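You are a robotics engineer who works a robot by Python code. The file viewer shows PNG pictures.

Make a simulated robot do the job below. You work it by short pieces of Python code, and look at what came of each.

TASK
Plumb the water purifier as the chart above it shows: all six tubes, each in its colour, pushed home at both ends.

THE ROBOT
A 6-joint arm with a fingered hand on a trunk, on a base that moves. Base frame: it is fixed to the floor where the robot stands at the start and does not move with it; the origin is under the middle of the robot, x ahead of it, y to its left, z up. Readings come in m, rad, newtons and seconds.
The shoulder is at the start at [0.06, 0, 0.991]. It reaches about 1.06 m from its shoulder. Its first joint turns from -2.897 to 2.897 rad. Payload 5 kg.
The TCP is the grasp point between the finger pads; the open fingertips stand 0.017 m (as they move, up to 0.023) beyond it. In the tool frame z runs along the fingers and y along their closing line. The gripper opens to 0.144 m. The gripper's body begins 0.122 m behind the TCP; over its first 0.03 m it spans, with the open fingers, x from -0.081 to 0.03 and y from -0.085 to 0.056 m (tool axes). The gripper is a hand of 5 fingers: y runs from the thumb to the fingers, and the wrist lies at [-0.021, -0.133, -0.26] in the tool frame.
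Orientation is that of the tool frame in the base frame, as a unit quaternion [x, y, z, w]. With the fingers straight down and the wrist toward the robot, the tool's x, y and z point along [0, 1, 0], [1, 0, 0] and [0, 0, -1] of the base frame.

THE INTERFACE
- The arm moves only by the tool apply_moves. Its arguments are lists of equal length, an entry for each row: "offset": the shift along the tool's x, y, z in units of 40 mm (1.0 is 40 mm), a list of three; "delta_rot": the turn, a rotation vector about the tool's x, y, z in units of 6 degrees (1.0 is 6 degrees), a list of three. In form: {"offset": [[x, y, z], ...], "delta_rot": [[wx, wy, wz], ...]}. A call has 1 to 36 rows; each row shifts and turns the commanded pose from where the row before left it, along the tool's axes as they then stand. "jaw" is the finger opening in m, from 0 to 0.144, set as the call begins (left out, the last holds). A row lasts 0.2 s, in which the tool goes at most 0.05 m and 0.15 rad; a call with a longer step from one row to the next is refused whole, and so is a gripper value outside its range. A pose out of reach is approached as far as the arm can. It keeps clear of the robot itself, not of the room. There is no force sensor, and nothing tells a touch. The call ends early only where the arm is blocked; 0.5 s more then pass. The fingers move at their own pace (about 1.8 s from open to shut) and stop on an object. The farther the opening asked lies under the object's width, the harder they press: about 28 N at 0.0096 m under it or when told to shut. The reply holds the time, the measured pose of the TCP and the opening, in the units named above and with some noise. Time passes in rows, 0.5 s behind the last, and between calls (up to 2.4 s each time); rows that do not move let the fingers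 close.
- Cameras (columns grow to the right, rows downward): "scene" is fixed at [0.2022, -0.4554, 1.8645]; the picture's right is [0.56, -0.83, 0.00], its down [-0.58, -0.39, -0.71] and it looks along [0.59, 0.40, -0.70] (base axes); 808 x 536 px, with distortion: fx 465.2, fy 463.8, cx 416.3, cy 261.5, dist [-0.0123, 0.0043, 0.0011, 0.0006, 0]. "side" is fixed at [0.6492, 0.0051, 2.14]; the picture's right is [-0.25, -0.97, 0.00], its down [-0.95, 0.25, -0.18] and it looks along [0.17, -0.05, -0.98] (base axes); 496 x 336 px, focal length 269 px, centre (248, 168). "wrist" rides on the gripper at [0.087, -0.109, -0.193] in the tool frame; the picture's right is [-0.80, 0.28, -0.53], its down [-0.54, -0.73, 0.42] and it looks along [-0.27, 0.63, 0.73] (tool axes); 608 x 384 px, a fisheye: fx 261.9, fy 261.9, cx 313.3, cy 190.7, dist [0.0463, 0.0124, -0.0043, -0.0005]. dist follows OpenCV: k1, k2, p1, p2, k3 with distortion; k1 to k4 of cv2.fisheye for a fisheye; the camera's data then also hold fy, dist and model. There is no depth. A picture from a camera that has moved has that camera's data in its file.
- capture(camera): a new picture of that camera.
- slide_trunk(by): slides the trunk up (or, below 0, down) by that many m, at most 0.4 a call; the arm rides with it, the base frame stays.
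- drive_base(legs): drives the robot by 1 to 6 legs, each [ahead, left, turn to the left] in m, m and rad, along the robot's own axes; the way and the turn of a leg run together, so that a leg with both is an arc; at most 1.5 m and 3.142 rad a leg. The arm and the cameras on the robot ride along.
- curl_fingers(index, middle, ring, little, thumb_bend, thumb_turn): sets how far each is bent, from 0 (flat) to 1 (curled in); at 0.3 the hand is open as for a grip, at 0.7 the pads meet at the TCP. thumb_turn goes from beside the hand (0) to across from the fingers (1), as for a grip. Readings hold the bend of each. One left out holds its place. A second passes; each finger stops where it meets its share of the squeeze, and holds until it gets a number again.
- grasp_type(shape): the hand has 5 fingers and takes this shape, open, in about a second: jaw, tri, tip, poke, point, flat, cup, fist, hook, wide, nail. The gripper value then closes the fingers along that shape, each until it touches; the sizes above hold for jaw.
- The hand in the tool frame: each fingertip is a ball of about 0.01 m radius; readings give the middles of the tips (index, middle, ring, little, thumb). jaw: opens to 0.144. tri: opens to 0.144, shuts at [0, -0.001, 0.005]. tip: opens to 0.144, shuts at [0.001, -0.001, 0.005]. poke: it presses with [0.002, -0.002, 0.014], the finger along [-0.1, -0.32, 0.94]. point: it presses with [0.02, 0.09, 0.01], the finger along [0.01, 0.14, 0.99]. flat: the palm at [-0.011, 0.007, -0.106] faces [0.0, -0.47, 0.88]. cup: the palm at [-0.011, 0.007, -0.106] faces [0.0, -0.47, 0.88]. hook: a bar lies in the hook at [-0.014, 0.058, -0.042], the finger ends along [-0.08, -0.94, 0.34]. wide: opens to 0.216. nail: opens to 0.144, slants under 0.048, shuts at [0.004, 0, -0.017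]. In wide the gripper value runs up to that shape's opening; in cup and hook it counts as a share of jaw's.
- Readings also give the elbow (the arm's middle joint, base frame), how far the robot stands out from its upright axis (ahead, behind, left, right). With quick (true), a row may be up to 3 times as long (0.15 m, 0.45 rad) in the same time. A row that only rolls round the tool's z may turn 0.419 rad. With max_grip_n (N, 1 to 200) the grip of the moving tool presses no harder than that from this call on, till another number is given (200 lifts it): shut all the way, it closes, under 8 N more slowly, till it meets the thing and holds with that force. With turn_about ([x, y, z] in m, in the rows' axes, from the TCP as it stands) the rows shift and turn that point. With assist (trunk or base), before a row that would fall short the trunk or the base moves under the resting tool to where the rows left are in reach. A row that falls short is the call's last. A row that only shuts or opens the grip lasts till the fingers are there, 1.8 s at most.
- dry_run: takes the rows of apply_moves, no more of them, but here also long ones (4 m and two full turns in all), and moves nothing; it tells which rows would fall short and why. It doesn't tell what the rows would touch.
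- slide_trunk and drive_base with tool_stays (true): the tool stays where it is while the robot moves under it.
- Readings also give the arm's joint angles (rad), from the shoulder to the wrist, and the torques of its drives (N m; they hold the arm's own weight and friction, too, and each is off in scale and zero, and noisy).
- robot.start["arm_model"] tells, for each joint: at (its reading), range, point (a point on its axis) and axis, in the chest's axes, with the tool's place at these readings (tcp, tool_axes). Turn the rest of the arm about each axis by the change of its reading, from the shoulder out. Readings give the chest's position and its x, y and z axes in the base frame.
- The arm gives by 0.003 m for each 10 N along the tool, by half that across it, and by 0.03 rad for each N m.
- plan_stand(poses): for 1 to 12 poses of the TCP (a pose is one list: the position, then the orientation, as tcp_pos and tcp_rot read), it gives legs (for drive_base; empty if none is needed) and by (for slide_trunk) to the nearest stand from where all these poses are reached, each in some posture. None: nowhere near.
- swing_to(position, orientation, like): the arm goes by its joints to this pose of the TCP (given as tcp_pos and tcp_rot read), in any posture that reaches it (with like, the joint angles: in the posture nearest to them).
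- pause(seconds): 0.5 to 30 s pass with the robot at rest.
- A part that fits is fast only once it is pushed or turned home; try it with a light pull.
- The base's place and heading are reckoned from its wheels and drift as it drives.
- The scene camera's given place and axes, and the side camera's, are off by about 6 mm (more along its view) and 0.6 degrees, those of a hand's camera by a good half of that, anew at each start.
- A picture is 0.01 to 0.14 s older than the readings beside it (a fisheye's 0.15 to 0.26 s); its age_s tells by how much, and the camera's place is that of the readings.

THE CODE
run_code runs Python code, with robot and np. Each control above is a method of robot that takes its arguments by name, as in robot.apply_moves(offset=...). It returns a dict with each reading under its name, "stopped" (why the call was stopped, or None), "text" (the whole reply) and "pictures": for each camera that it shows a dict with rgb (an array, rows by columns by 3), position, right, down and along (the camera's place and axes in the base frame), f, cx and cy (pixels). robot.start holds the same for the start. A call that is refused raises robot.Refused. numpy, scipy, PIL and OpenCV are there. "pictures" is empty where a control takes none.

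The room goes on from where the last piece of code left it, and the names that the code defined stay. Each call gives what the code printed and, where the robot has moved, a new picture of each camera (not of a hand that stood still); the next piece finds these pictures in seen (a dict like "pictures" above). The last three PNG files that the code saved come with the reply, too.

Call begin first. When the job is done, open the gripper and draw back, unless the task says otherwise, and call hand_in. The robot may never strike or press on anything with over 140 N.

Request:
begin()

```text
The code runs in /workdir/runs/start0.
time_s: 0.0
tcp_pos: [0.5035, 0.1895, 1.2514]
tcp_rot: [0.708, 0.707, 0.0, 0.001]
opening: 0.1439
shape: jaw
bend: [0.3, 0.3, 0.3, 0.3, 0.3, 0.97]
fingertips: [[0.0088, 0.0811, 0.0046], [-0.0164, 0.0831, 0.0059], [-0.0386, 0.0829, 0.0001], [-0.061, 0.0804, -0.0255], [-0.0002, -0.0827, 0.0033]]
joint angles: [-0.494, -0.178, 0.0, 1.426, -0.763, 1.571, 0.019]
joint torques: [-0.2, -14.79, -0.63, -15.41, -0.99, -2.25, 0.14]
elbow: [0.0396, -0.0131, 1.348]
trunk travel left (down, up): [-0.4, 0.19]
robot x, y, heading: [-0.0018, -0.0023, 0.002]
stands out: [0.612, 0.319, 0.319, 0.319]
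chest position: [-0.0001, 0.0001, 0.9911]
chest axes: [[1.0, 0.0, -0.0004], [0.0, 1.0, -0.0008], [0.0004, 0.0008, 1.0]]
at 0 s; pictures: scene, wrist, side
```

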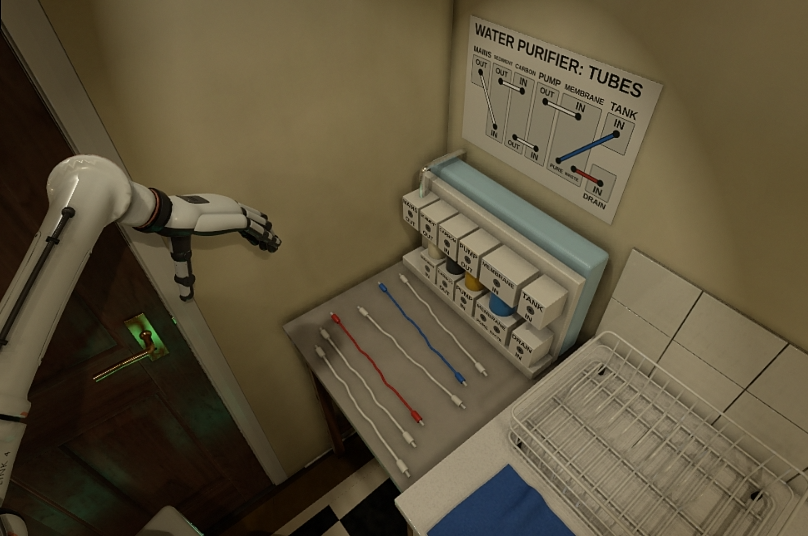

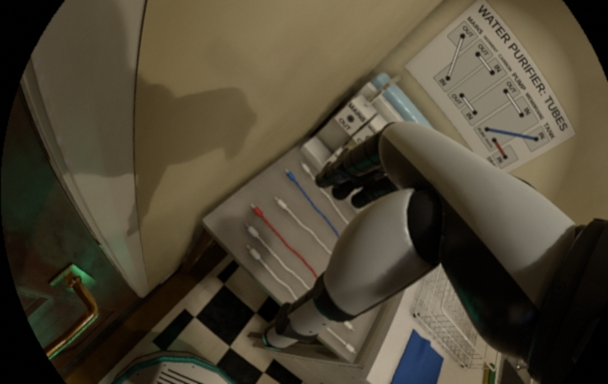

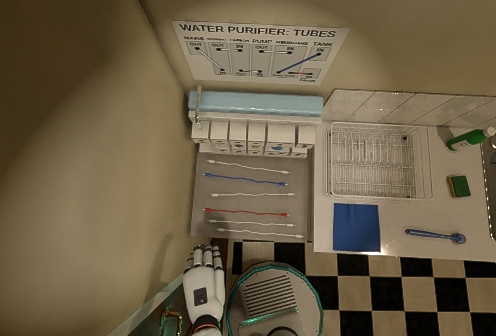

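```python
import numpy as np, cv2
from PIL import Image
S=robot.start
print({k:v for k,v in S.items() if k not in('pictures','text')})
for c,p in S['pictures'].items():
    print(c,{k:(v if k!='rgb' else v.shape) for k,v in p.items()})
def crop(p,box,s,name):
    im=Image.fromarray(p['rgb'] if isinstance(p,dict) else p).crop(box)
    im=im.resize((int(im.width*s),int(im.height*s)),Image.BICUBIC); im.save(name)
crop(S['pictures']['scene'],(450,0,680,230),5,'a.png')
crop(S['pictures']['scene'],(380,140,620,400),5,'b.png')
crop(S['pictures']['scene'],(270,250,550,500),4.5,'c.png')
```

```text
{'stopped': None, 'time_s': 0.0, 'tcp_pos': [0.5035, 0.1895, 1.2514], 'tcp_rot': [0.708, 0.707, 0.0, 0.001], 'opening': 0.1439, 'shape': 'jaw', 'bend': [0.3, 0.3, 0.3, 0.3, 0.3, 0.97], 'fingertips': [[0.0088, 0.0811, 0.0046], [-0.0164, 0.0831, 0.0059], [-0.0386, 0.0829, 0.0001], [-0.061, 0.0804, -0.0255], [-0.0002, -0.0827, 0.0033]], 'joint angles': [-0.494, -0.178, 0.0, 1.426, -0.763, 1.571, 0.019], 'joint torques': [-0.2, -14.79, -0.63, -15.41, -0.99, -2.25, 0.14], 'elbow': [0.0396, -0.0131, 1.348], 'trunk travel left (down, up)': [-0.4, 0.19], 'robot x, y, heading': [-0.0018, -0.0023, 0.002], 'stands out': [0.612, 0.319, 0.319, 0.319], 'chest position': [-0.0001, 0.0001, 0.9911], 'chest axes': [[1.0, 0.0, -0.0004], [0.0, 1.0, -0.0008], [0.0004, 0.0008, 1.0]], 'arm_model': {'at': [-0.49445, -0.1775, 0.0, 1.42681, -0.76323, 1.5708, 0.0199], 'range': [[-2.86234, 2.86234], [-1.46608, 2.05949], [0.0, 0.0], [0.03491, 2.56563], [-2.86234, 2.86234], [-2.86234, 2.86234], [-3.00197, 3.00197]], 'point': [[0.0597, -0.0006, -0.1714], [0.0596, -0.0008, 0.0003], [0.0431, -0.0097, 0.1047], [0.0384, -0.0124, 0.3553], [0.1371, 0.0408, 0.434], [0.37, 0.1663, 0.5224], [0.4122, 0.1664, 0.4665]], 'axis':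 [[0.0004, 0.0008, -1.0], [-0.4746, 0.8802, 0.0005], [0.0, 0.0, 0.0], [-0.4746, 0.8802, 0.0005], [0.835, 0.45, 0.3168], [0.2874, 0.8661, -0.409], [0.6022, 0.0007, -0.7984]], 'slides': [False, False, False, False, False, False, False], 'tcp': [0.5035, 0.1878, 0.2623], 'tool_axes': [[-0.0001, 1.0, 0.0008], [1.0, 0.0001, 0.0004], [0.0004, 0.0008, -1.0]]}}
scene {'position': array([ 0.2022, -0.4554,  1.8645]), 'right': array([ 0.5612, -0.8277,  0.    ]), 'down': array([-0.5794, -0.3929, -0.7141]), 'along': array([ 0.591 ,  0.4007, -0.7001]), 'f': 465.2, 'cx': 416.3, 'cy': 261.5, 'fy': 463.8, 'dist': array([-0.0123,  0.0043,  0.0011,  0.0006,  0.    ]), 'model': 'radial', 'age_s': 0.095, 'rgb': (536, 808, 3)}
wrist {'position': array([0.3946, 0.2761, 1.4445]), 'right': array([ 0.2829, -0.7962,  0.5348]), 'down': array([-0.7264, -0.542 , -0.4225]), 'along': array([ 0.6263, -0.2689, -0.7317]), 'f': 261.9, 'cx': 313.3, 'cy': 190.7, 'fy': 261.9, 'dist': array([ 0.0463,  0.0124, -0.0043, -0.0005]), 'model': 'fisheye', 'age_s': 0.233, 'rgb': (384, 608, 3)}
side {'position': array([0.6492, 0.0051, 2.14  ]), 'right': array([-0.2544, -0.9671,  0.    ]), 'down': array([-0.9513,  0.2503, -0.1798]), 'along': array([ 0.1738, -0.0457, -0.9837]), 'f': 268.6, 'cx': 248.0, 'cy': 168.0, 'age_s': 0.084, 'rgb': (336, 496, 3)}
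at 0 s; pictures: a.png, b.png, c.png
```

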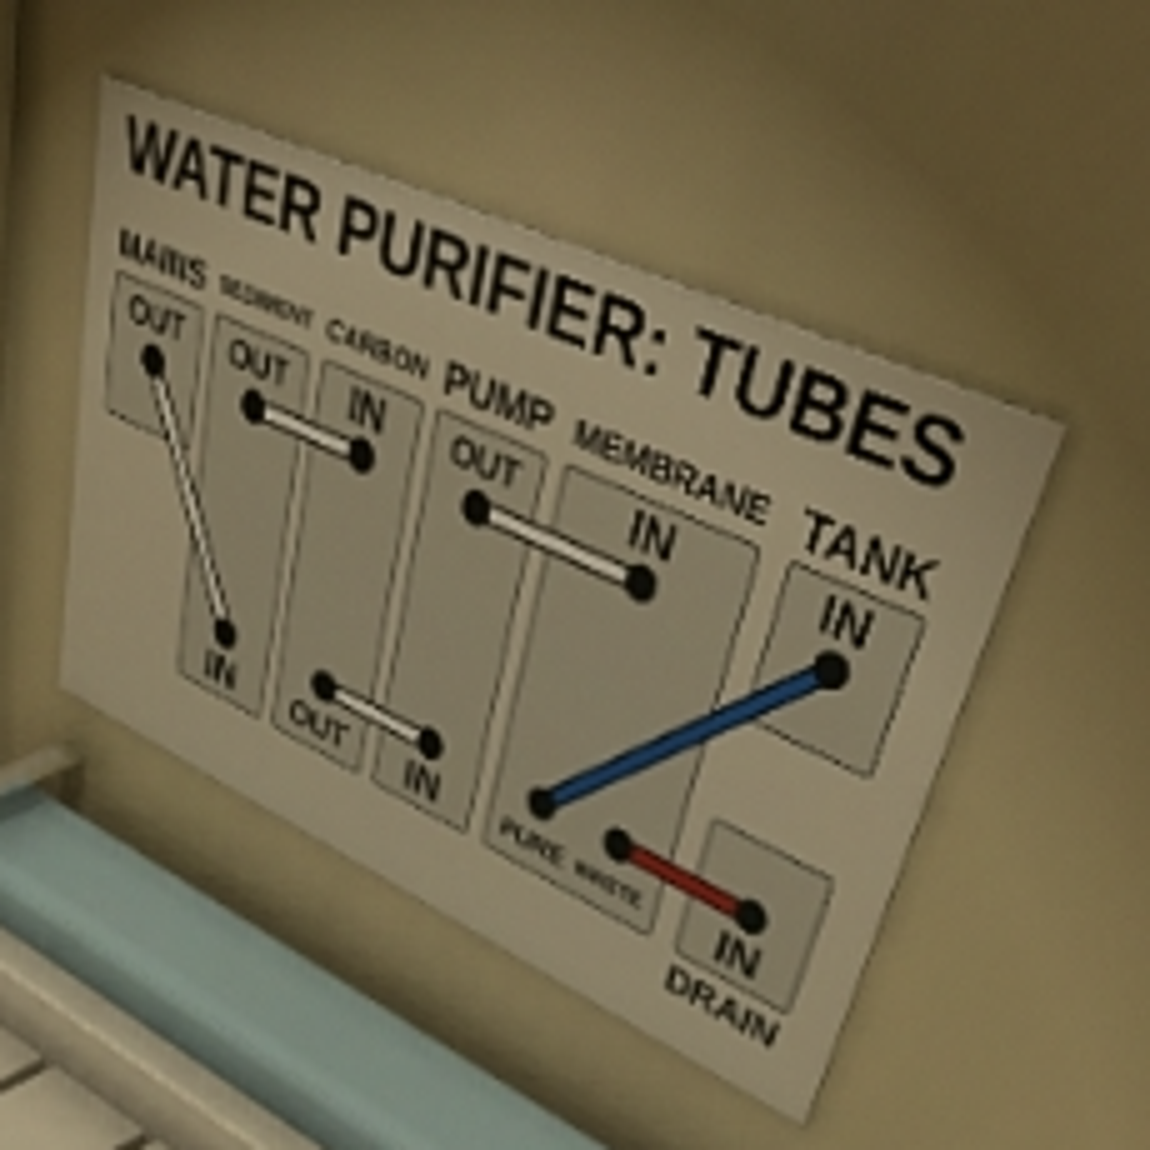

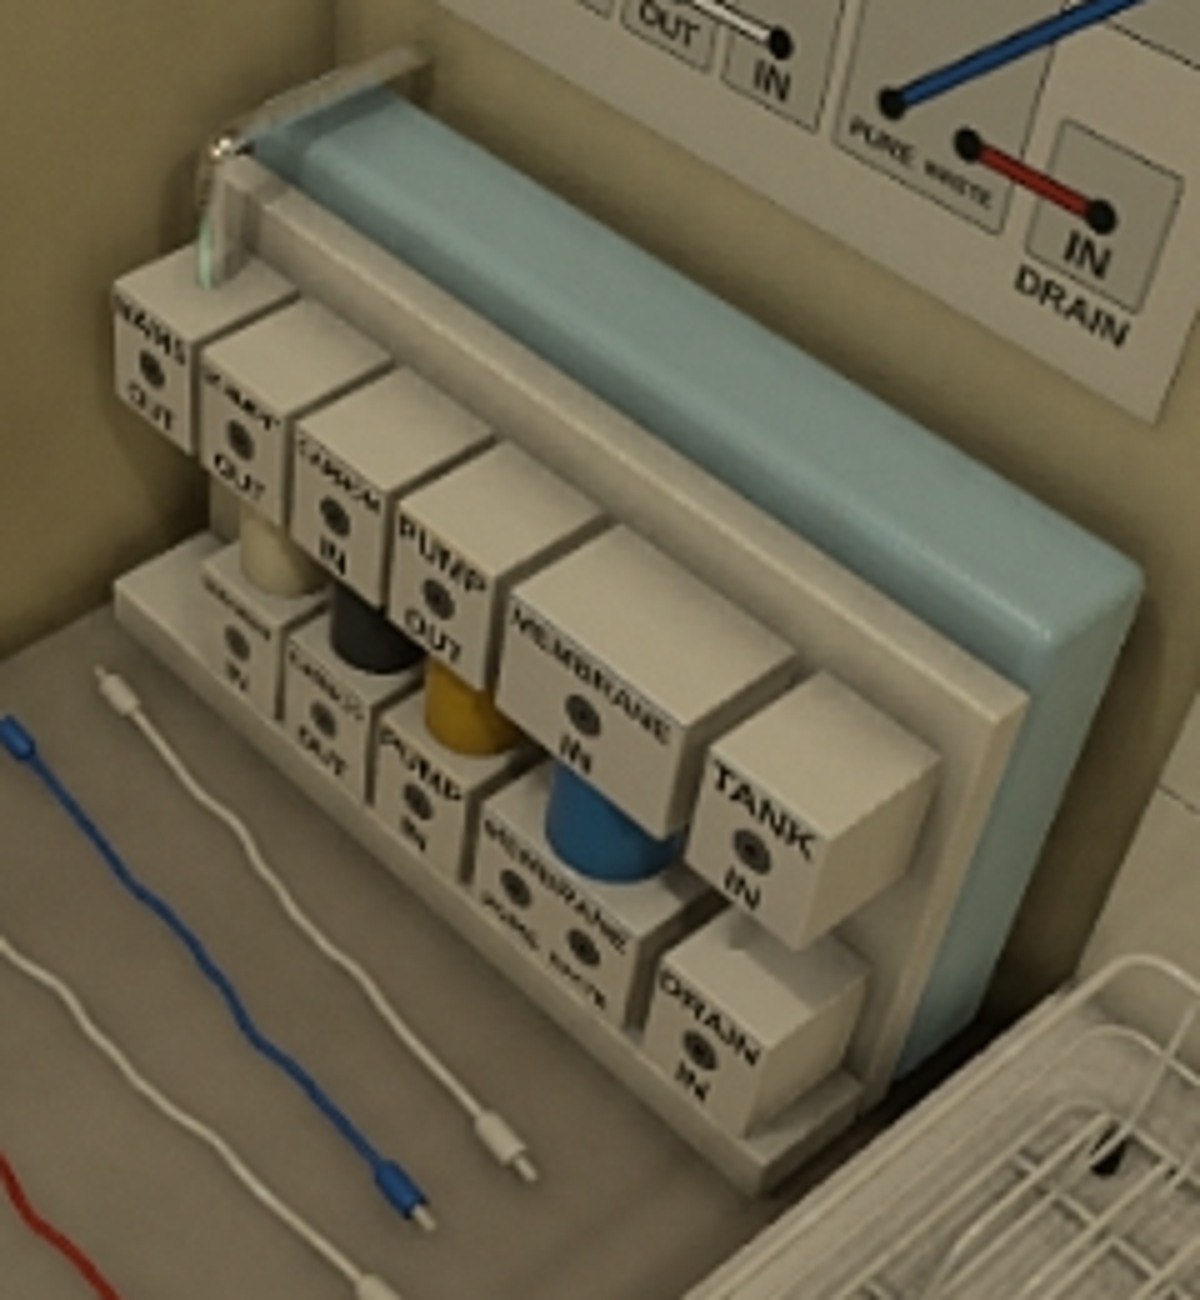

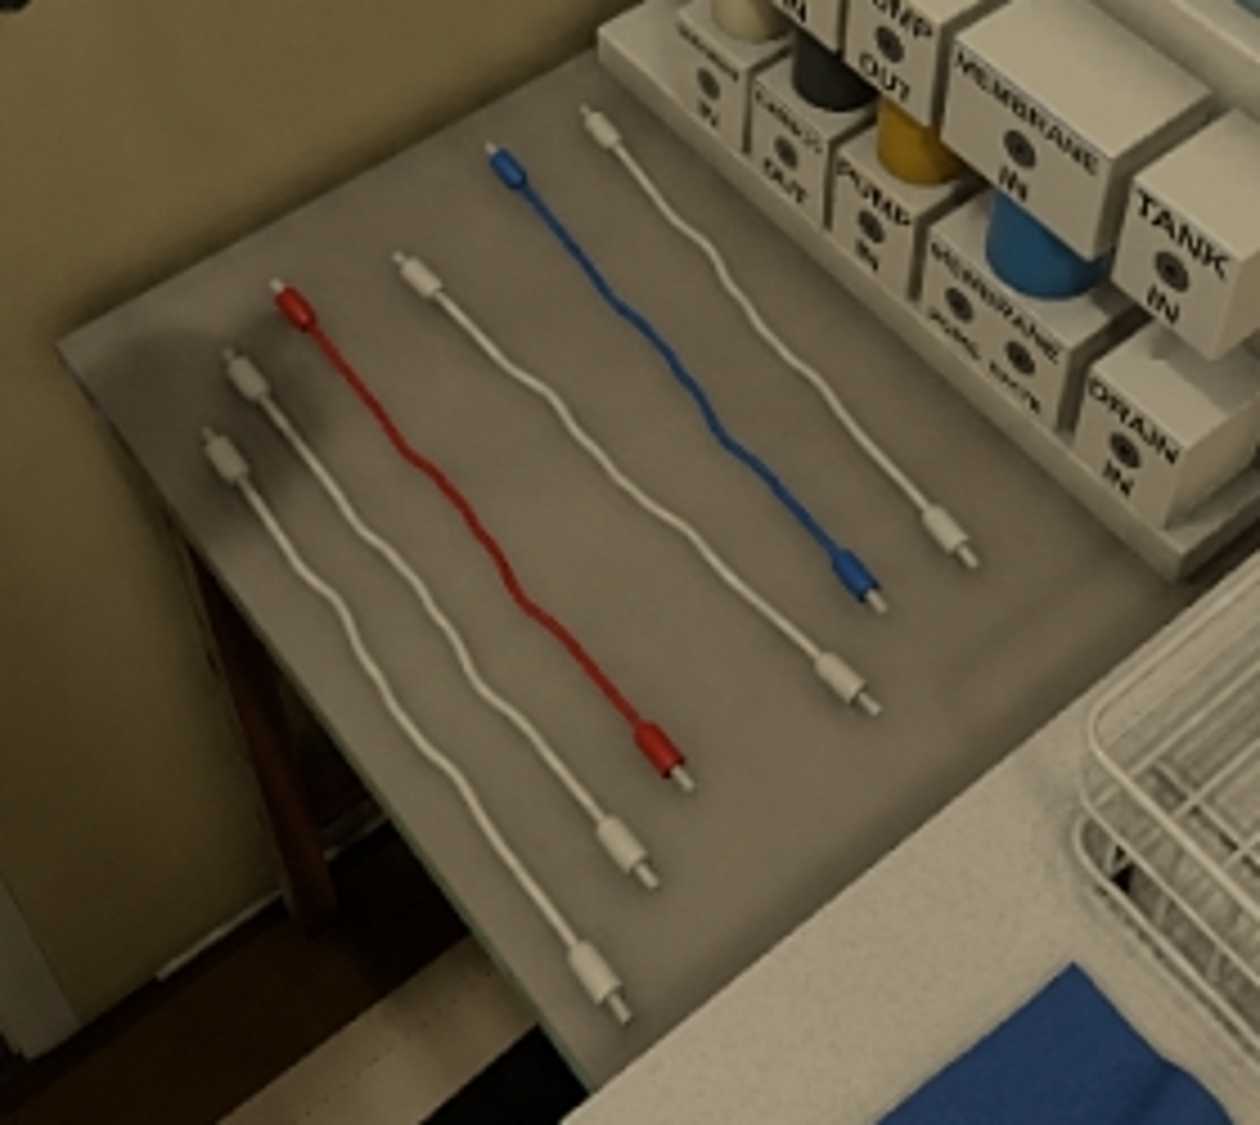

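```python
from scipy.spatial.transform import Rotation as Rot
from scipy.optimize import least_squares
import os, pickle
def camR(p): return np.stack([p['right'],p['down'],p['along']],1)
def Kof(p): return np.array([[p['f'],0,p['cx']],[0,p.get('fy',p['f']),p['cy']],[0,0,1.]])
def unproj(p,uv):
    uv=np.array(uv,float).reshape(-1,1,2)
    m=p.get('model')
    if m=='fisheye':
        xy=((uv[:,0]-[p['cx'],p['cy']])/[p['f'],p['fy']]); td=np.linalg.norm(xy,axis=1); th=td.copy(); k=p['dist']
        for _ in range(20):
            f=th*(1+k[0]*th**2+k[1]*th**4+k[2]*th**6+k[3]*th**8)-td
            df=1+3*k[0]*th**2+5*k[1]*th**4+7*k[2]*th**6+9*k[3]*th**8
            th-=f/df
        d=np.c_[xy/np.maximum(td,1e-9)[:,None]*np.sin(th)[:,None],np.cos(th)]
    else:
        n=cv2.undistortPoints(uv,Kof(p),p.get('dist',np.zeros(5)))[:,0]
        d=np.c_[n,np.ones(len(n))]; d/=np.linalg.norm(d,axis=1)[:,None]
    return d
def ray(p,uv):
    d=unproj(p,uv)@camR(p).T
    d/=np.linalg.norm(d,axis=1)[:,None]
    return d[0] if len(d)==1 else d
def projc(p,c):
    c=np.array(c,float).reshape(-1,3)
    if p.get('model')=='fisheye':
        r=np.linalg.norm(c[:,:2],axis=1); th=np.arctan2(r,c[:,2]); k=p['dist']
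        td=th*(1+k[0]*th**2+k[1]*th**4+k[2]*th**6+k[3]*th**8)
        uv=c[:,:2]/np.maximum(r,1e-9)[:,None]*td[:,None]*[p['f'],p['fy']]+[p['cx'],p['cy']]
    else:
        uv=cv2.projectPoints(c,np.zeros(3),np.zeros(3),Kof(p),p.get('dist',np.zeros(5)))[0][:,0]
    return uv
def proj(p,X):
    X=np.array(X,float); c=(X.reshape(-1,3)-p['position'])@camR(p)
    uv=projc(p,c)
    return uv[0] if X.ndim==1 else uv
def tri(obs):
    A=np.zeros((3,3));b=np.zeros(3)
    for p,uv in obs:
        d=ray(p,uv);M=np.eye(3)-np.outer(d,d);A+=M;b+=M@p['position']
    X=np.linalg.solve(A,b)
    return X,[np.round(proj(p,X)-uv,1) for p,uv in obs]
def onplane(p,uv,z,n=(0,0,1)):
    d=ray(p,uv);n=np.array(n,float);t=(z-p['position']@n)/(d@n);return p['position']+t*d
def gcrop(p,box,s,name,step=10,gain=1.0,marks=None):
    rgb=p['rgb'] if isinstance(p,dict) else p
    x0,y0,x1,y1=[int(v) for v in box]
    M=np.array([[s,0,-(x0-0.5)*s-0.5],[0,s,-(y0-0.5)*s-0.5]])
    im=cv2.warpAffine(rgb,M,(int((x1-x0)*s),int((y1-y0)*s)),flags=cv2.INTER_CUBIC)
    im=np.clip(im.astype(float)*gain,0,255).astype(np.uint8).copy()
    T=lambda u,v:(int(round((u-x0+0.5)*s-0.5)),int(round((v-y0+0.5)*s-0.5)))
    if step:
        for u in range(-(-x0//step)*step,x1,step):
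            a=T(u,y0)[0];cv2.line(im,(a,0),(a,8),(255,255,0),1);cv2.putText(im,str(u),(a-12,20),0,0.38,(255,255,0),1)
            for v in range(-(-y0//step)*step,y1,step):
                cv2.circle(im,T(u,v),1,(0,255,255),-1)
        for v in range(-(-y0//step)*step,y1,step):
            b=T(x0,v)[1];cv2.line(im,(0,b),(8,b),(255,255,0),1);cv2.putText(im,str(v),(10,b+4),0,0.38,(255,255,0),1)
    if marks is not None:
        for m in marks:
            if np.all(np.isfinite(m[:2])): cv2.drawMarker(im,T(m[0],m[1]),(255,0,255),cv2.MARKER_CROSS,9,1)
    if name: Image.fromarray(im).save(name)
    return im
P0=S['pictures']
gcrop(P0['side'],(180,80,340,250),7,'a.png',gain=1.3)
gcrop(P0['wrist'],(190,60,450,370),4,'b.png',step=20,gain=1.3)
gcrop(P0['scene'],(270,150,620,500),3.5,'c.png',step=20,gain=1.3)
```

```text
at 0 s; pictures: a.png, b.png, c.png
```

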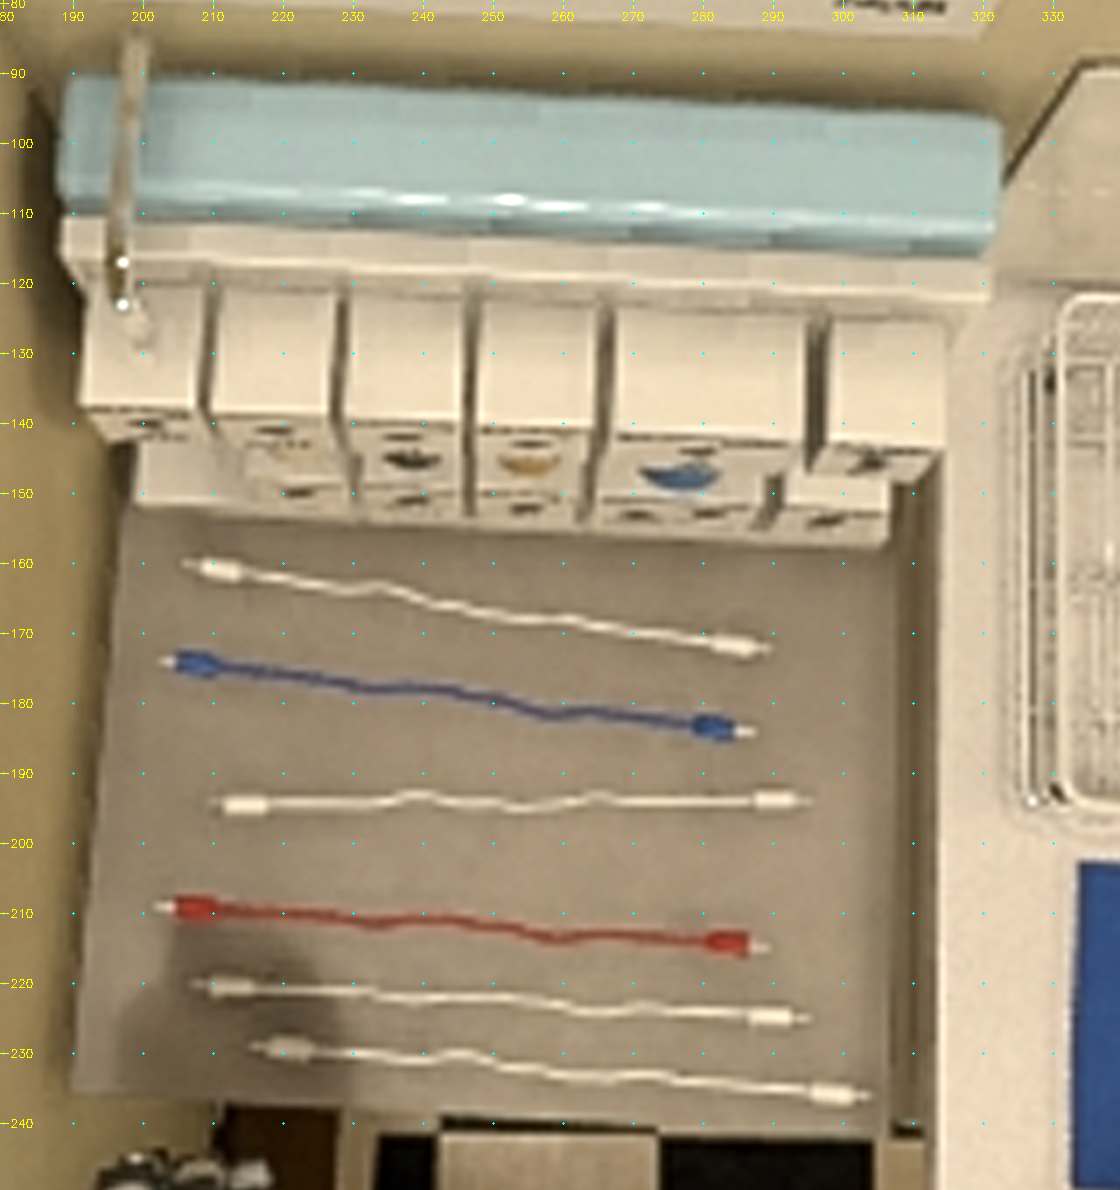

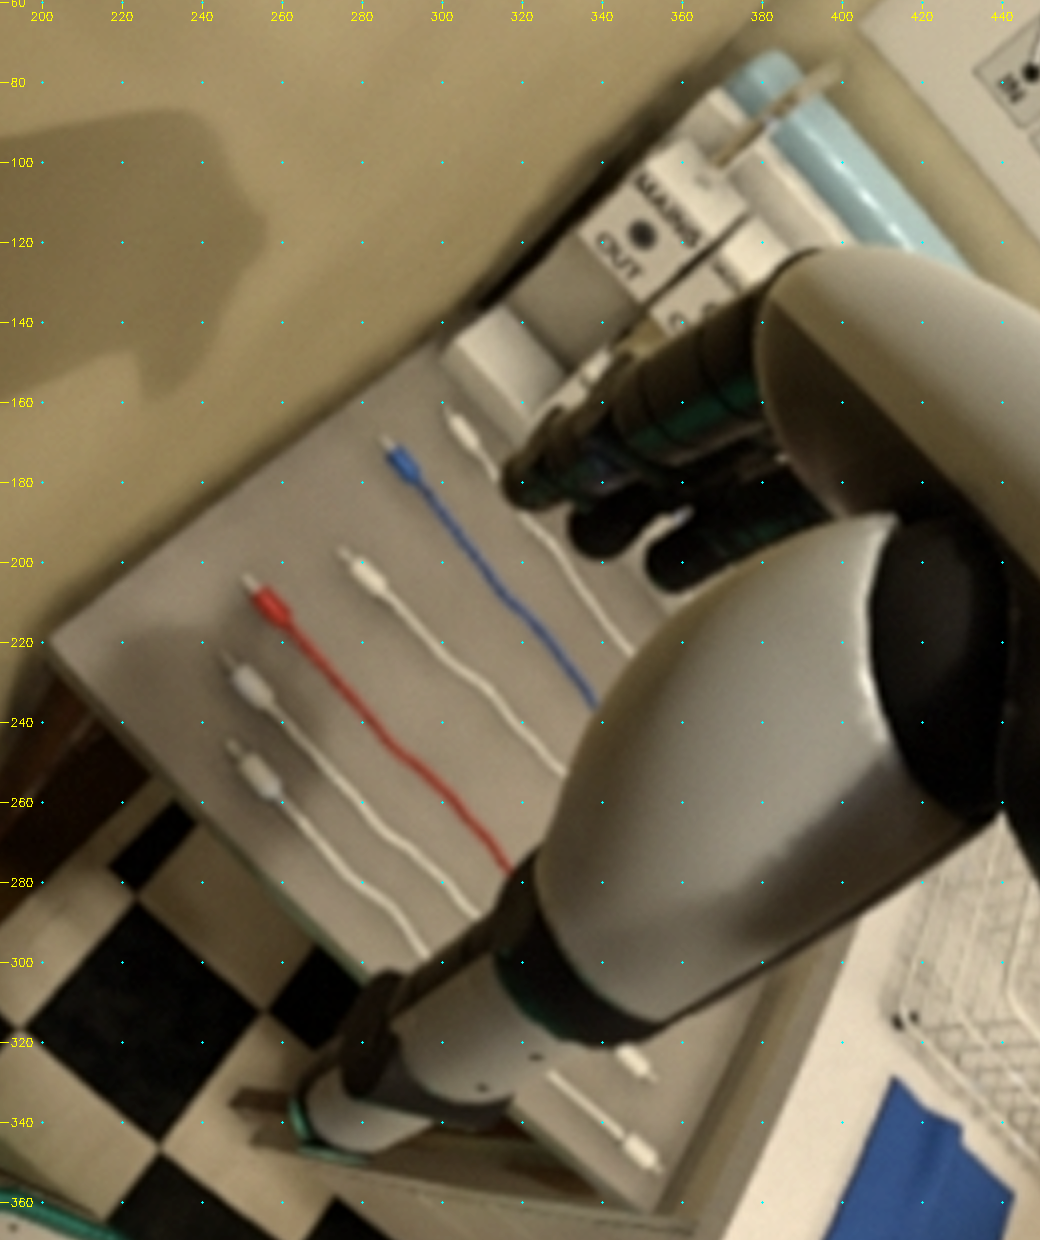

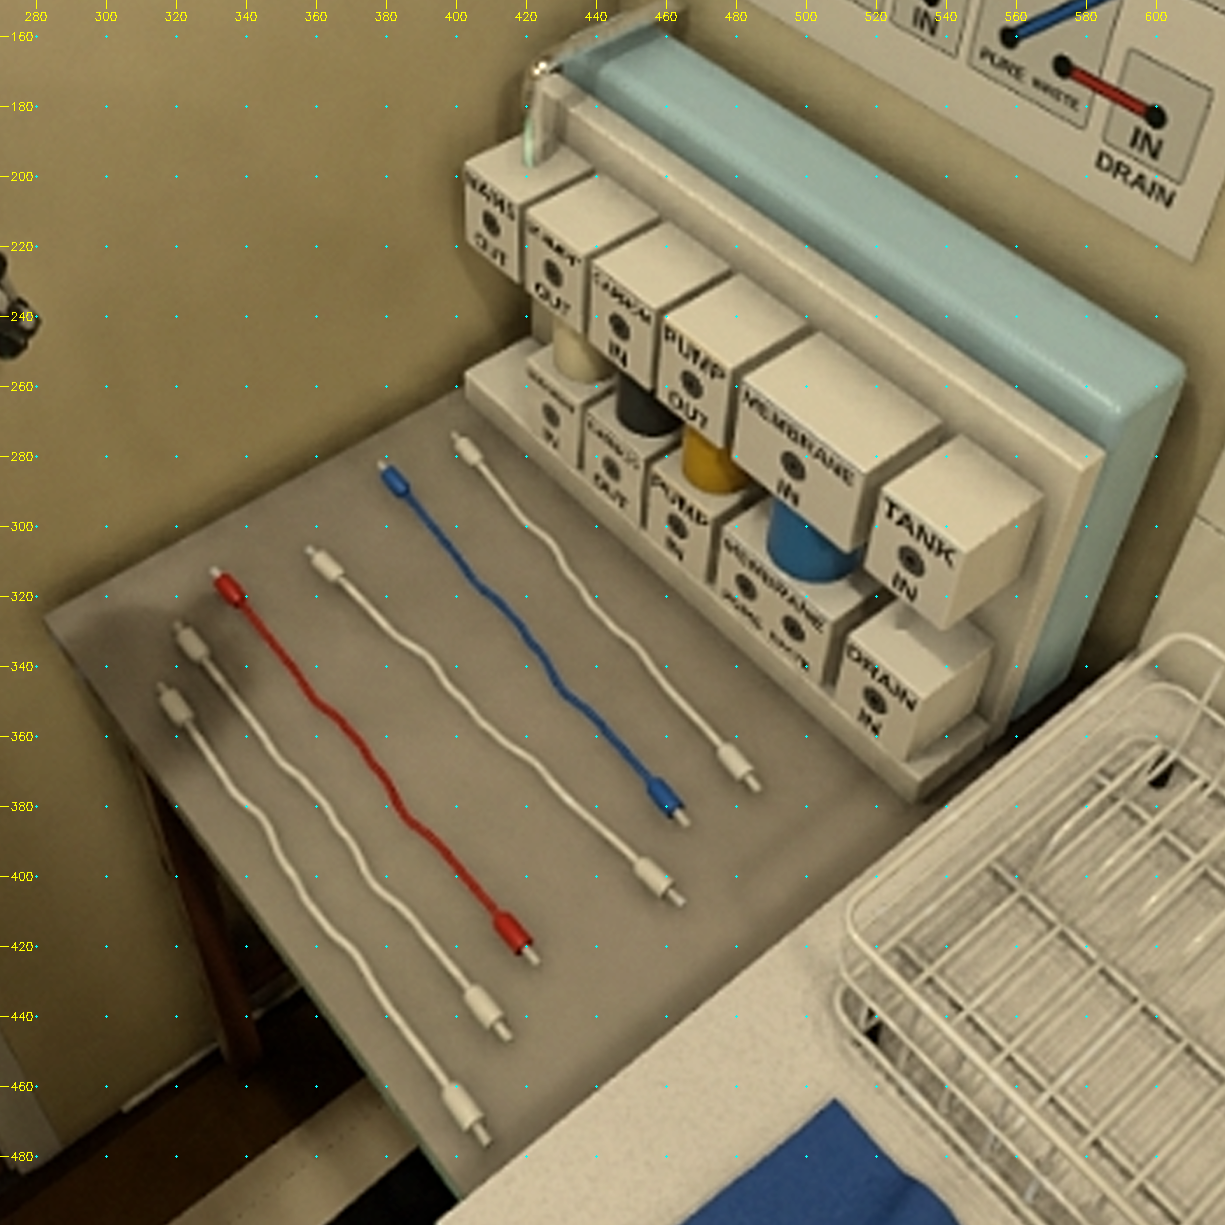

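```python
sc,sd,wr=P0['scene'],P0['side'],P0['wrist']
def c2(x,y,x0,y0,s): return (x0+(x+0.5)/s-0.5,y0+(y+0.5)/s-0.5)
SC=lambda x,y:c2(x,y,270,150,3.5); SD=lambda x,y:c2(x,y,180,80,7); WR=lambda x,y:c2(x,y,190,60,4)
pts={
'w1L':[(sc,SC(468,449)),(sd,SD(220,569)),(wr,WR(463,430))],
'blL':[(sc,SC(395,481)),(sd,SD(196,663)),(wr,WR(403,463))],
'w2L':[(sc,SC(326,565)),(sd,SD(246,804)),(wr,WR(367,576))],
'rdL':[(sc,SC(229,589)),(sd,SD(196,908)),(wr,WR(270,606))],
'w3L':[(sc,SC(192,643)),(sd,SD(230,986)),(wr,WR(252,686))],
'w4L':[(sc,SC(175,706)),(sd,SD(289,1048)),(wr,WR(259,775))],
'w1R':[(sc,SC(735,763)),(sd,SD(735,645))],
'blR':[(sc,SC(665,798)),(sd,SD(714,727))],
'w2R':[(sc,SC(654,877)),(sd,SD(775,799))],
'rdR':[(sc,SC(513,932)),(sd,SD(728,943))],
'w3R':[(sc,SC(484,1007)),(sd,SD(771,1016)),(wr,WR(632,1059))],
'w4R':[(sc,SC(463,1107)),(sd,SD(831,1093)),(wr,WR(641,1151))],
'tableNL':[(sc,SC(46,619)),(sd,SD(72,1091)),(wr,WR(48,636))],
'mains':[(sc,SC(491,222)),(sd,SD(146,425)),(wr,WR(643,235))],
'sedout':[(sc,SC(553,272)),(sd,SD(275,430))],
'carbin':[(sc,SC(620,326)),(sd,SD(405,437))],
'pumpout':[(sc,SC(692,384)),(sd,SD(535,443))],
'memin':[(sc,SC(793,465)),(sd,SD(701,451))],
'tank':[(sc,SC(911,562)),(sd,SD(872,459))],
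'sedin':[(sc,SC(551,415)),(sd,SD(298,492))],
'carbout':[(sc,SC(611,468)),(sd,SD(412,501))],
'pumpin':[(sc,SC(676,526)),(sd,SD(525,508))],
'pure':[(sc,SC(745,587)),(sd,SD(637,514))],
'waste':[(sc,SC(793,628)),(sd,SD(708,514))],
'drain':[(sc,SC(875,700)),(sd,SD(827,520))],
'baseFR':[(sc,SC(918,783)),(sd,SD(887,545))],
'baseFL':[(sc,SC(466,378)),(sd,SD(134,503)),(wr,WR(446,348))],
'tankTopFR':[(sc,SC(962,536)),(sd,SD(946,450))],
'mainsTopFL':[(sc,SC(465,167)),(sd,SD(80,407))],
}
R0={}
for k,o in pts.items():
    X,e=tri(o);R0[k]=X;print(k,np.round(X,4),e)
```

```text
w1L [0.9601 0.1115 0.8614] [array([-1.9,  1.9]), array([-0.4, -0.9]), array([ 1.3, -0.2])]
blL [0.8999 0.1429 0.8574] [array([-1.7,  1.7]), array([-0.3, -0.8]), array([ 1.2, -0.3])]
w2L [0.7955 0.1319 0.8601] [array([-1.7,  1.8]), array([-0.3, -0.7]), array([ 1.3, -0.6])]
rdL [0.7359 0.1814 0.8574] [array([-1.7,  1.6]), array([-0.3, -0.6]), array([ 1.4, -0.6])]
w3L [0.6796 0.1695 0.8592] [array([-1.9,  1.6]), array([-0. , -0.6]), array([ 1.2, -0.9])]
w4L [0.6302 0.1413 0.8589] [array([-1.9,  1.5]), array([-0.1, -0.6]), array([ 1.2, -0.7])]
w1R [ 0.815  -0.2232  0.8687] [array([-2.1,  0.5]), array([ 0.6, -0.9])]
blR [ 0.7652 -0.1948  0.8637] [array([-2.3,  0.5]), array([ 0.7, -1. ])]
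w2R [ 0.7071 -0.2204  0.8671] [array([-2.3,  0.5]), array([ 0.6, -0.9])]
rdR [ 0.6229 -0.1633  0.8635] [array([-2.3,  0.5]), array([ 0.6, -1. ])]
w3R [ 0.5702 -0.1763  0.858 ] [array([-2.6,  1.6]), array([ 0.1, -1. ]), array([ 0.8, -0.3])]
w4R [ 0.5116 -0.2014  0.8588] [array([-2.8,  1.4]), array([ 0.3, -1. ]), array([ 0.5, -0.5])]
tableNL [0.6408 0.2905 0.8447] [array([-2.1,  1. ]), array([-0.3, -0.8]), array([1.3, 0.2])]
mains [1.0031 0.1144 1.0766] [array([-1.8,  2.1]), array([-0.1, -1.1]), array([ 1.1, -0.6])]
sedout [0.9761 0.0391 1.0869] [array([-1.6,  0.4]), array([ 0.6, -0.9])]
carbin [ 0.9529 -0.0329  1.0869] [array([-1.7,  0.4]), array([ 0.6, -0.9])]
pumpout [ 0.9301 -0.1048  1.0868] [array([-1.7,  0.4]), array([ 0.6, -0.8])]
memin [ 0.9011 -0.1968  1.0864] [array([-1.8,  0.5]), array([ 0.6, -0.8])]
tank [ 0.8726 -0.2932  1.0812] [array([-2.2,  0.6]), array([ 0.7, -0.9])]
sedin [0.9781 0.0395 0.9347] [array([-1.6,  0.4]), array([ 0.5, -0.8])]
carbout [ 0.9525 -0.0321  0.9379] [array([-1.8,  0.4]), array([ 0.6, -0.9])]
pumpin [ 0.9294 -0.1031  0.9374] [array([-2. ,  0.5]), array([ 0.7, -1. ])]
pure [ 0.9069 -0.1735  0.9371] [array([-2.2,  0.5]), array([ 0.7, -1. ])]
waste [ 0.8952 -0.2189  0.9347] [array([-2.1,  0.5]), array([ 0.7, -0.9])]
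drain [ 0.8712 -0.2935  0.9353] [array([-2.2,  0.5]), array([ 0.7, -0.9])]
baseFR [ 0.8524 -0.339   0.8963] [array([-3. ,  0.7]), array([ 1. , -1.2])]
baseFL [1.0188 0.1565 0.8709] [array([-2.2,  2.5]), array([-0.2, -1. ]), array([ 1.4, -1. ])]
tankTopFR [ 0.8563 -0.3199  1.1386] [array([-3.3,  0.8]), array([ 1.1, -1.3])]
mainsTopFL [1.0068 0.1403 1.1217] [array([-1.8,  0.4]), array([ 0.7, -1. ])]
at 0 s; pictures: none, as the robot has not moved
```

```python
yaw=np.radians(-17.8)
Uv=np.array([np.cos(yaw),np.sin(yaw),0]);Vv=np.array([-np.sin(yaw),np.cos(yaw),0]);Zv=np.array([0,0,1.])
Wm=np.stack([Uv,Vv,Zv],1)
for k,X in R0.items(): print(k,np.round(X@Wm,3))
print('floor/wall',[np.round(onplane(sc,uv,0.0)@Wm,3) for uv in [(305,466),(332,448),(280,484),(354,432)]])
# corner of the walls
print('chart TL',np.round(tri([(sc,(470.5,14.5)),(sd,(171,20)),(wr,(477,0))])[0]@Wm,3))
print('chart BL',np.round(tri([(sc,(462,137.5)),(sd,(193,79)),(wr,(405,67))])[0]@Wm,3))
print('counter NL',np.round(tri([(sc,(395,500)),(sd,(313,249))])[0]@Wm,3))
print('counter FL',np.round(tri([(sc,(594,337)),(sd,(316,121))])[0]@Wm,3))
AM=S['arm_model']
ax=np.array(AM['axis']);pt=np.array(AM['point']);q0=np.array(AM['at']);rng=np.array(AM['range'])
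T0=np.eye(4);T0[:3,:3]=np.array(AM['tool_axes']).T;T0[:3,3]=AM['tcp']
def fk_all(q):
    T=np.eye(4);Ts=[]
    for i in range(7):
        if i!=2:
            a=ax[i]/np.linalg.norm(ax[i]);R=Rot.from_rotvec(a*(q[i]-q0[i])).as_matrix()
            M=np.eye(4);M[:3,:3]=R;M[:3,3]=pt[i]-R@pt[i];T=T@M
        Ts.append(T)
    return Ts
def fk(q): return fk_all(q)[-1]@T0
def show(r,keys=('time_s','tcp_pos','tcp_rot','opening','bend','fingertips','stopped')):
    print({k:r.get(k) for k in keys})
r=robot.grasp_type(shape='tip');show(r)
r=robot.apply_moves(offset=[[0,0,0]],delta_rot=[[0,0,0]],jaw=0.03);show(r);print(r['text'])
print(r['pictures'].keys())
gcrop(r['pictures']['wrist'],(150,60,560,384),3,'a.png',step=20,gain=1.4)
gcrop(r['pictures']['scene'],(120,150,320,330),5,'b.png',step=20,gain=1.4)
```

```text
w1L [0.88  0.4   0.861]
blL [0.813 0.411 0.857]
w2L [0.717 0.369 0.86 ]
rdL [0.645 0.398 0.857]
w3L [0.595 0.369 0.859]
w4L [0.557 0.327 0.859]
w1R [0.844 0.037 0.869]
blR [0.788 0.048 0.864]
w2R [0.741 0.006 0.867]
rdR [0.643 0.035 0.864]
w3R [0.597 0.006 0.858]
w4R [ 0.549 -0.035  0.859]
tableNL [0.521 0.472 0.845]
mains [0.92  0.416 1.077]
sedout [0.917 0.336 1.087]
carbin [0.917 0.26  1.087]
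pumpout [0.918 0.185 1.087]
memin [0.918 0.088 1.086]
tank [ 0.92  -0.012  1.081]
sedin [0.919 0.337 0.935]
carbout [0.917 0.261 0.938]
pumpin [0.916 0.186 0.937]
pure [0.917 0.112 0.937]
waste [0.919 0.065 0.935]
drain [ 0.919 -0.013  0.935]
baseFR [ 0.915 -0.062  0.896]
baseFL [0.922 0.46  0.871]
tankTopFR [ 0.913 -0.043  1.139]
mainsTopFL [0.916 0.441 1.122]
floor/wall [array([0.443, 0.485, 0.   ]), array([0.565, 0.482, 0.   ]), array([0.334, 0.483, 0.   ]), array([0.672, 0.484, 0.   ])]
chart TL [1.113 0.432 1.526]
chart BL [1.106 0.428 1.234]
counter NL [ 0.494 -0.094  0.9  ]
counter FL [ 1.085 -0.099  0.936]
{'time_s': 0.9, 'tcp_pos': [0.5032, 0.1894, 1.2517], 'tcp_rot': [0.708, 0.706, -0.001, 0.001], 'opening': 0.1401, 'bend': [0.32, 0.9, 0.94, 0.93, 0.31, 0.97], 'fingertips': [[0.0008, 0.0754, 0.0066], [-0.0122, -0.0045, -0.0599], [-0.0372, -0.0099, -0.0761], [-0.0517, -0.0136, -0.0812], [-0.0002, -0.0827, 0.0033]], 'stopped': None}
{'time_s': 3.8, 'tcp_pos': [0.5042, 0.1887, 1.2518], 'tcp_rot': [0.708, 0.707, -0.001, 0.001], 'opening': 0.027, 'bend': [0.61, 0.93, 0.95, 0.96, 0.62, 1.0], 'fingertips': [[0.0002, 0.0236, 0.0054], [-0.0123, -0.0048, -0.0666], [-0.035, -0.0099, -0.0791], [-0.0524, -0.0123, -0.0866], [-0.0011, -0.0261, 0.0051]], 'stopped': None}
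time_s: 3.8
tcp_pos: [0.5042, 0.1887, 1.2518]
tcp_rot: [0.708, 0.707, -0.001, 0.001]
opening: 0.027
shape: tip
bend: [0.61, 0.93, 0.95, 0.96, 0.62, 1.0]
fingertips: [[0.0002, 0.0236, 0.0054], [-0.0123, -0.0048, -0.0666], [-0.035, -0.0099, -0.0791], [-0.0524, -0.0123, -0.0866], [-0.0011, -0.0261, 0.0051]]
joint angles: [-0.494, -0.18, 0.0, 1.428, -0.763, 1.573, 0.017]
joint torques: [-0.13, -14.7, -0.98, -15.04, -0.93, -2.17, 0.09]
elbow: [0.0413, -0.0132, 1.3475]
joints allow a turn about the tool's z of: [1.222, -1.92]
trunk travel left (down, up): [-0.4, 0.19]
robot x, y, heading: [-0.0018, -0.0023, 0.002]
stands out: [0.565, 0.319, 0.319, 0.319]
chest position: [-0.0002, 0.0, 0.9911]
chest axes: [[1.0, 0.0, -0.0003], [0.0, 1.0, -0.0007], [0.0003, 0.0007, 1.0]]
dict_keys([])
Traceback (most recent call last):
  File "code4", line 29, in <module>
    gcrop(r['pictures']['wrist'],(150,60,560,384),3,'a.png',step=20,gain=1.4)
          ~~~~~~~~~~~~~^^^^^^^^^
KeyError: 'wrist'
at 4 s; pictures: scene, wrist, side
```

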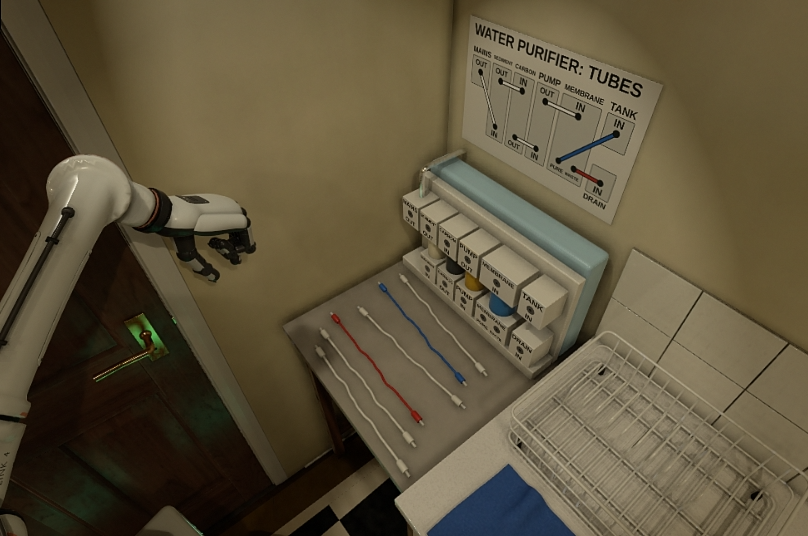

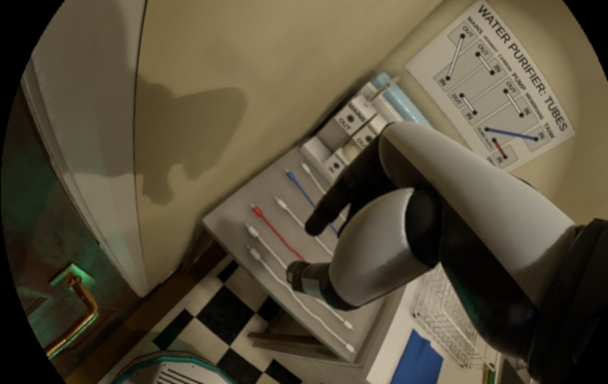

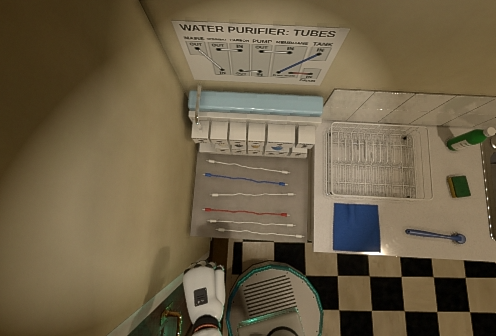

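```python
LOG=[]
def cap(c='wrist'):
    r=robot.capture(camera=c); p=r['pictures'][c]; 
    p=dict(p); p['tcp']=np.array(r['tcp_pos']); p['rot']=np.array(r['tcp_rot']); p['q']=np.array(r['joint angles']); p['tips']=np.array(r['fingertips']); p['r']={k:v for k,v in r.items() if k!='pictures'}
    global LAST; LAST=r
    return p
p=cap(); print(p['r'].keys()); print(p['r']['text'])
a=gcrop(p,(230,110,470,340),3,None,step=20,gain=1.6)
s1=gcrop(cap('scene'),(140,170,280,300),5,None,step=20,gain=1.8)
r=robot.grasp_type(shape='nail');show(r)
for j in (0.045,0.03,0.018):
    r=robot.apply_moves(offset=[[0,0,0]],delta_rot=[[0,0,0]],jaw=j);show(r)
b=gcrop(cap(),(230,110,470,340),3,None,step=20,gain=1.6)
s2=gcrop(cap('scene'),(140,170,280,300),5,None,step=20,gain=1.8)
Image.fromarray(np.hstack([a,b])).save('a.png');Image.fromarray(np.hstack([s1,s2])).save('b.png')
```

```text
Traceback (most recent call last):
  File "code5", line 8, in <module>
    p=cap(); print(p['r'].keys()); print(p['r']['text'])
  File "code5", line 5, in cap
    p=dict(p); p['tcp']=np.array(r['tcp_pos']); p['rot']=np.array(r['tcp_rot']); p['q']=np.array(r['joint angles']); p['tips']=np.array(r['fingertips']); p['r']={k:v for k,v in r.items() if k!='pictures'}
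                                 ~^^^^^^^^^^^
KeyError: 'tcp_pos'
at 4 s; pictures: none, as the robot has not moved
```

```python
r=robot.capture(camera='wrist'); print({k:v for k,v in r.items() if k!='pictures'}); print({k:v for k,v in r['pictures']['wrist'].items() if k!='rgb'})
print({k:v for k,v in seen['wrist'].items() if k!='rgb'})
print([m for m in dir(robot) if not m.startswith('_')])
r=robot.pause(seconds=0.5);print(r['text'])
r=robot.dry_run(offset=[[0,0,0]],delta_rot=[[0,0,0]]);print(r)
```

```text
{'stopped': None, 'text': 'taken', 'taken': ''}
{'position': array([0.3941, 0.2758, 1.4451]), 'right': array([ 0.2828, -0.7958,  0.5354]), 'down': array([-0.7271, -0.5419, -0.4215]), 'along': array([ 0.6256, -0.27  , -0.7318]), 'f': 261.9, 'cx': 313.3, 'cy': 190.7, 'fy': 261.9, 'dist': array([ 0.0463,  0.0124, -0.0043, -0.0005]), 'model': 'fisheye', 'age_s': 0.2}
{'position': array([0.3941, 0.2758, 1.4451]), 'right': array([ 0.2828, -0.7958,  0.5354]), 'down': array([-0.7271, -0.5419, -0.4215]), 'along': array([ 0.6256, -0.27  , -0.7318]), 'f': 261.9, 'cx': 313.3, 'cy': 190.7, 'fy': 261.9, 'dist': array([ 0.0463,  0.0124, -0.0043, -0.0005]), 'model': 'fisheye', 'age_s': 0.2}
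['Refused', 'start']
time_s: 4.3
tcp_pos: [0.5043, 0.1887, 1.2518]
tcp_rot: [0.708, 0.707, -0.001, 0.001]
opening: 0.027
shape: tip
bend: [0.61, 0.93, 0.95, 0.96, 0.62, 1.0]
fingertips: [[0.0002, 0.0236, 0.0054], [-0.0123, -0.0048, -0.0666], [-0.035, -0.0099, -0.0791], [-0.0524, -0.0123, -0.0866], [-0.0011, -0.0261, 0.0051]]
joint angles: [-0.494, -0.18, 0.0, 1.428, -0.764, 1.573, 0.017]
joint torques: [-0.48, -13.63, -1.1, -15.82, -0.97, -2.12, -0.01]
elbow: [0.0413, -0.0132, 1.3475]
trunk travel left (down, up): [-0.4, 0.19]
robot x, y, heading: [-0.0018, -0.0023, 0.002]
stands out: [0.565, 0.319, 0.319, 0.319]
chest position: [-0.0001, 0.0001, 0.9911]
chest axes: [[1.0, 0.0, -0.0004], [0.0, 1.0, -0.0008], [0.0004, 0.0008, 1.0]]
{'stopped': None, 'text': 'every row is in reach\nfingertips at the last pose, as now bent (base frame): [[0.528, 0.189, 1.247], [0.499, 0.177, 1.32], [0.494, 0.154, 1.332], [0.492, 0.137, 1.34], [0.478, 0.189, 1.248]]', 'every row is in reach': '', 'fingertips at the last pose, as now bent (base frame)': [[0.528, 0.189, 1.247], [0.499, 0.177, 1.32], [0.494, 0.154, 1.332], [0.492, 0.137, 1.34], [0.478, 0.189, 1.248]], 'pictures': {}}
at 4 s; pictures: scene, wrist, side
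```

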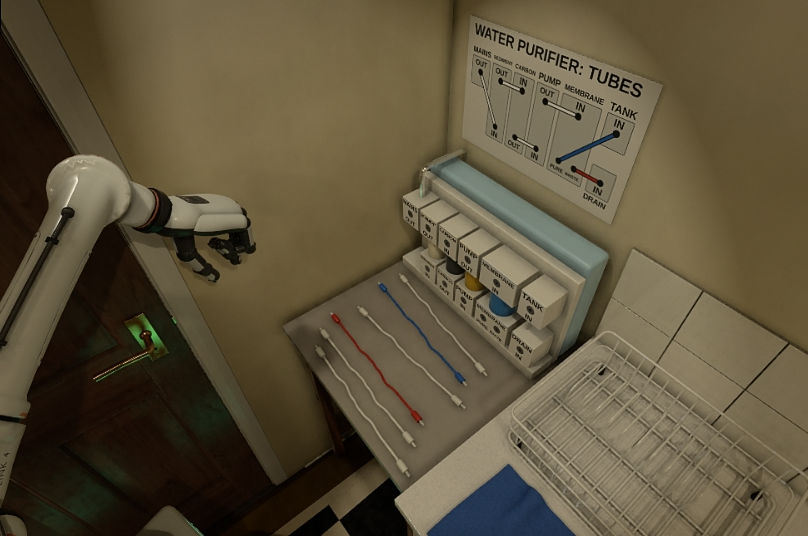

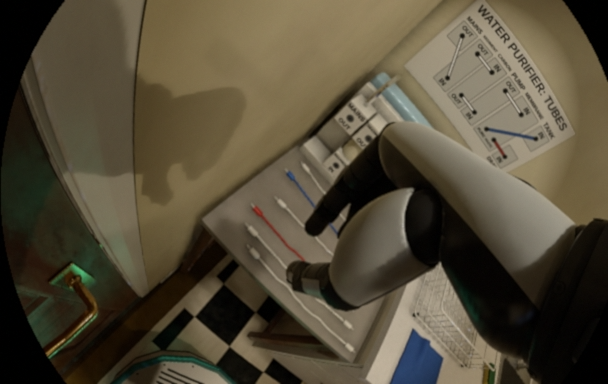

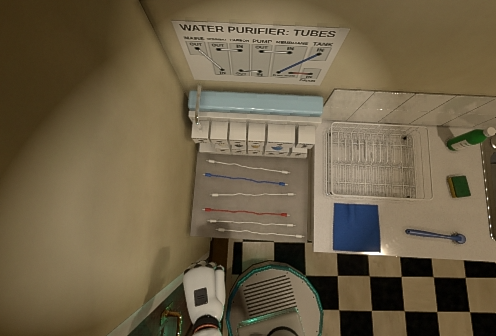

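```python
LAST=r=robot.pause(seconds=0.5)
def upd(r):
    global LAST; LAST=r
    if r.get('stopped'): print('STOPPED:',r['stopped'])
    return r
def cap(c='wrist',n=1):
    ims=[]
    for i in range(n):
        p=dict(robot.capture(camera=c)['pictures'][c]); ims.append(p['rgb'].astype(np.float32))
    if n>1: p['rgb']=np.clip(np.mean(ims,0)+0.5,0,255).astype(np.uint8); p['rgbf']=np.mean(ims,0)
    p['r']={k:v for k,v in LAST.items() if k!='pictures'}
    return p
def jaw(j,**kw):
    return upd(robot.apply_moves(offset=[[0,0,0]],delta_rot=[[0,0,0]],jaw=j,**kw))
p=cap(n=4)
print('noise',np.std(cap()['rgb'].astype(float)-cap()['rgb'].astype(float)))
a=gcrop(p,(230,110,470,340),3,None,step=20,gain=1.6)
s1=gcrop(cap('scene',4),(140,170,280,300),5,None,step=20,gain=1.8)
r=upd(robot.grasp_type(shape='nail'));show(r)
for j in (0.045,0.03,0.018):
    show(jaw(j))
b=gcrop(cap(n=4),(230,110,470,340),3,None,step=20,gain=1.6)
s2=gcrop(cap('scene',4),(140,170,280,300),5,None,step=20,gain=1.8)
Image.fromarray(np.hstack([a,b])).save('a.png');Image.fromarray(np.hstack([s1,s2])).save('b.png')
```

```text
noise 1.360482063716115
{'time_s': 5.7, 'tcp_pos': [0.5043, 0.1887, 1.2518], 'tcp_rot': [0.708, 0.707, -0.001, 0.001], 'opening': 0.1316, 'bend': [0.31, 0.93, 0.95, 0.96, 0.33, 0.97], 'fingertips': [[-0.0004, 0.0811, 0.0042], [-0.0123, -0.0048, -0.0666], [-0.035, -0.0099, -0.0791], [-0.0524, -0.0123, -0.0866], [-0.0004, -0.0816, 0.0026]], 'stopped': None}
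{'time_s': 8.2, 'tcp_pos': [0.5043, 0.1887, 1.2518], 'tcp_rot': [0.708, 0.707, -0.001, 0.001], 'opening': 0.0417, 'bend': [0.7, 0.93, 0.95, 0.96, 0.48, 1.0], 'fingertips': [[0.0022, 0.0304, -0.016], [-0.0118, -0.0051, -0.0681], [-0.035, -0.0099, -0.0791], [-0.0511, -0.0113, -0.0882], [0.0028, -0.033, -0.016]], 'stopped': None}
{'time_s': 9.4, 'tcp_pos': [0.5043, 0.1887, 1.2518], 'tcp_rot': [0.708, 0.707, -0.001, 0.001], 'opening': 0.028, 'bend': [0.71, 0.93, 0.95, 0.96, 0.48, 1.0], 'fingertips': [[0.0023, 0.024, -0.0152], [-0.0118, -0.006, -0.0669], [-0.035, -0.0099, -0.0791], [-0.0525, -0.012, -0.0884], [0.003, -0.0249, -0.0178]], 'stopped': None}
{'time_s': 10.6, 'tcp_pos': [0.5043, 0.1887, 1.2518], 'tcp_rot': [0.708, 0.707, -0.001, 0.001], 'opening': 0.0182, 'bend': [0.73, 0.93, 0.95, 0.96, 0.5, 1.0], 'fingertips': [[0.0033, 0.0194, -0.0164], [-0.0118, -0.006, -0.0669], [-0.035, -0.0099, -0.0791], [-0.0525, -0.012, -0.0884], [0.0036, -0.0202, -0.018]], 'stopped': None}
at 11 s; pictures: scene, wrist, side, a.png, b.png
```

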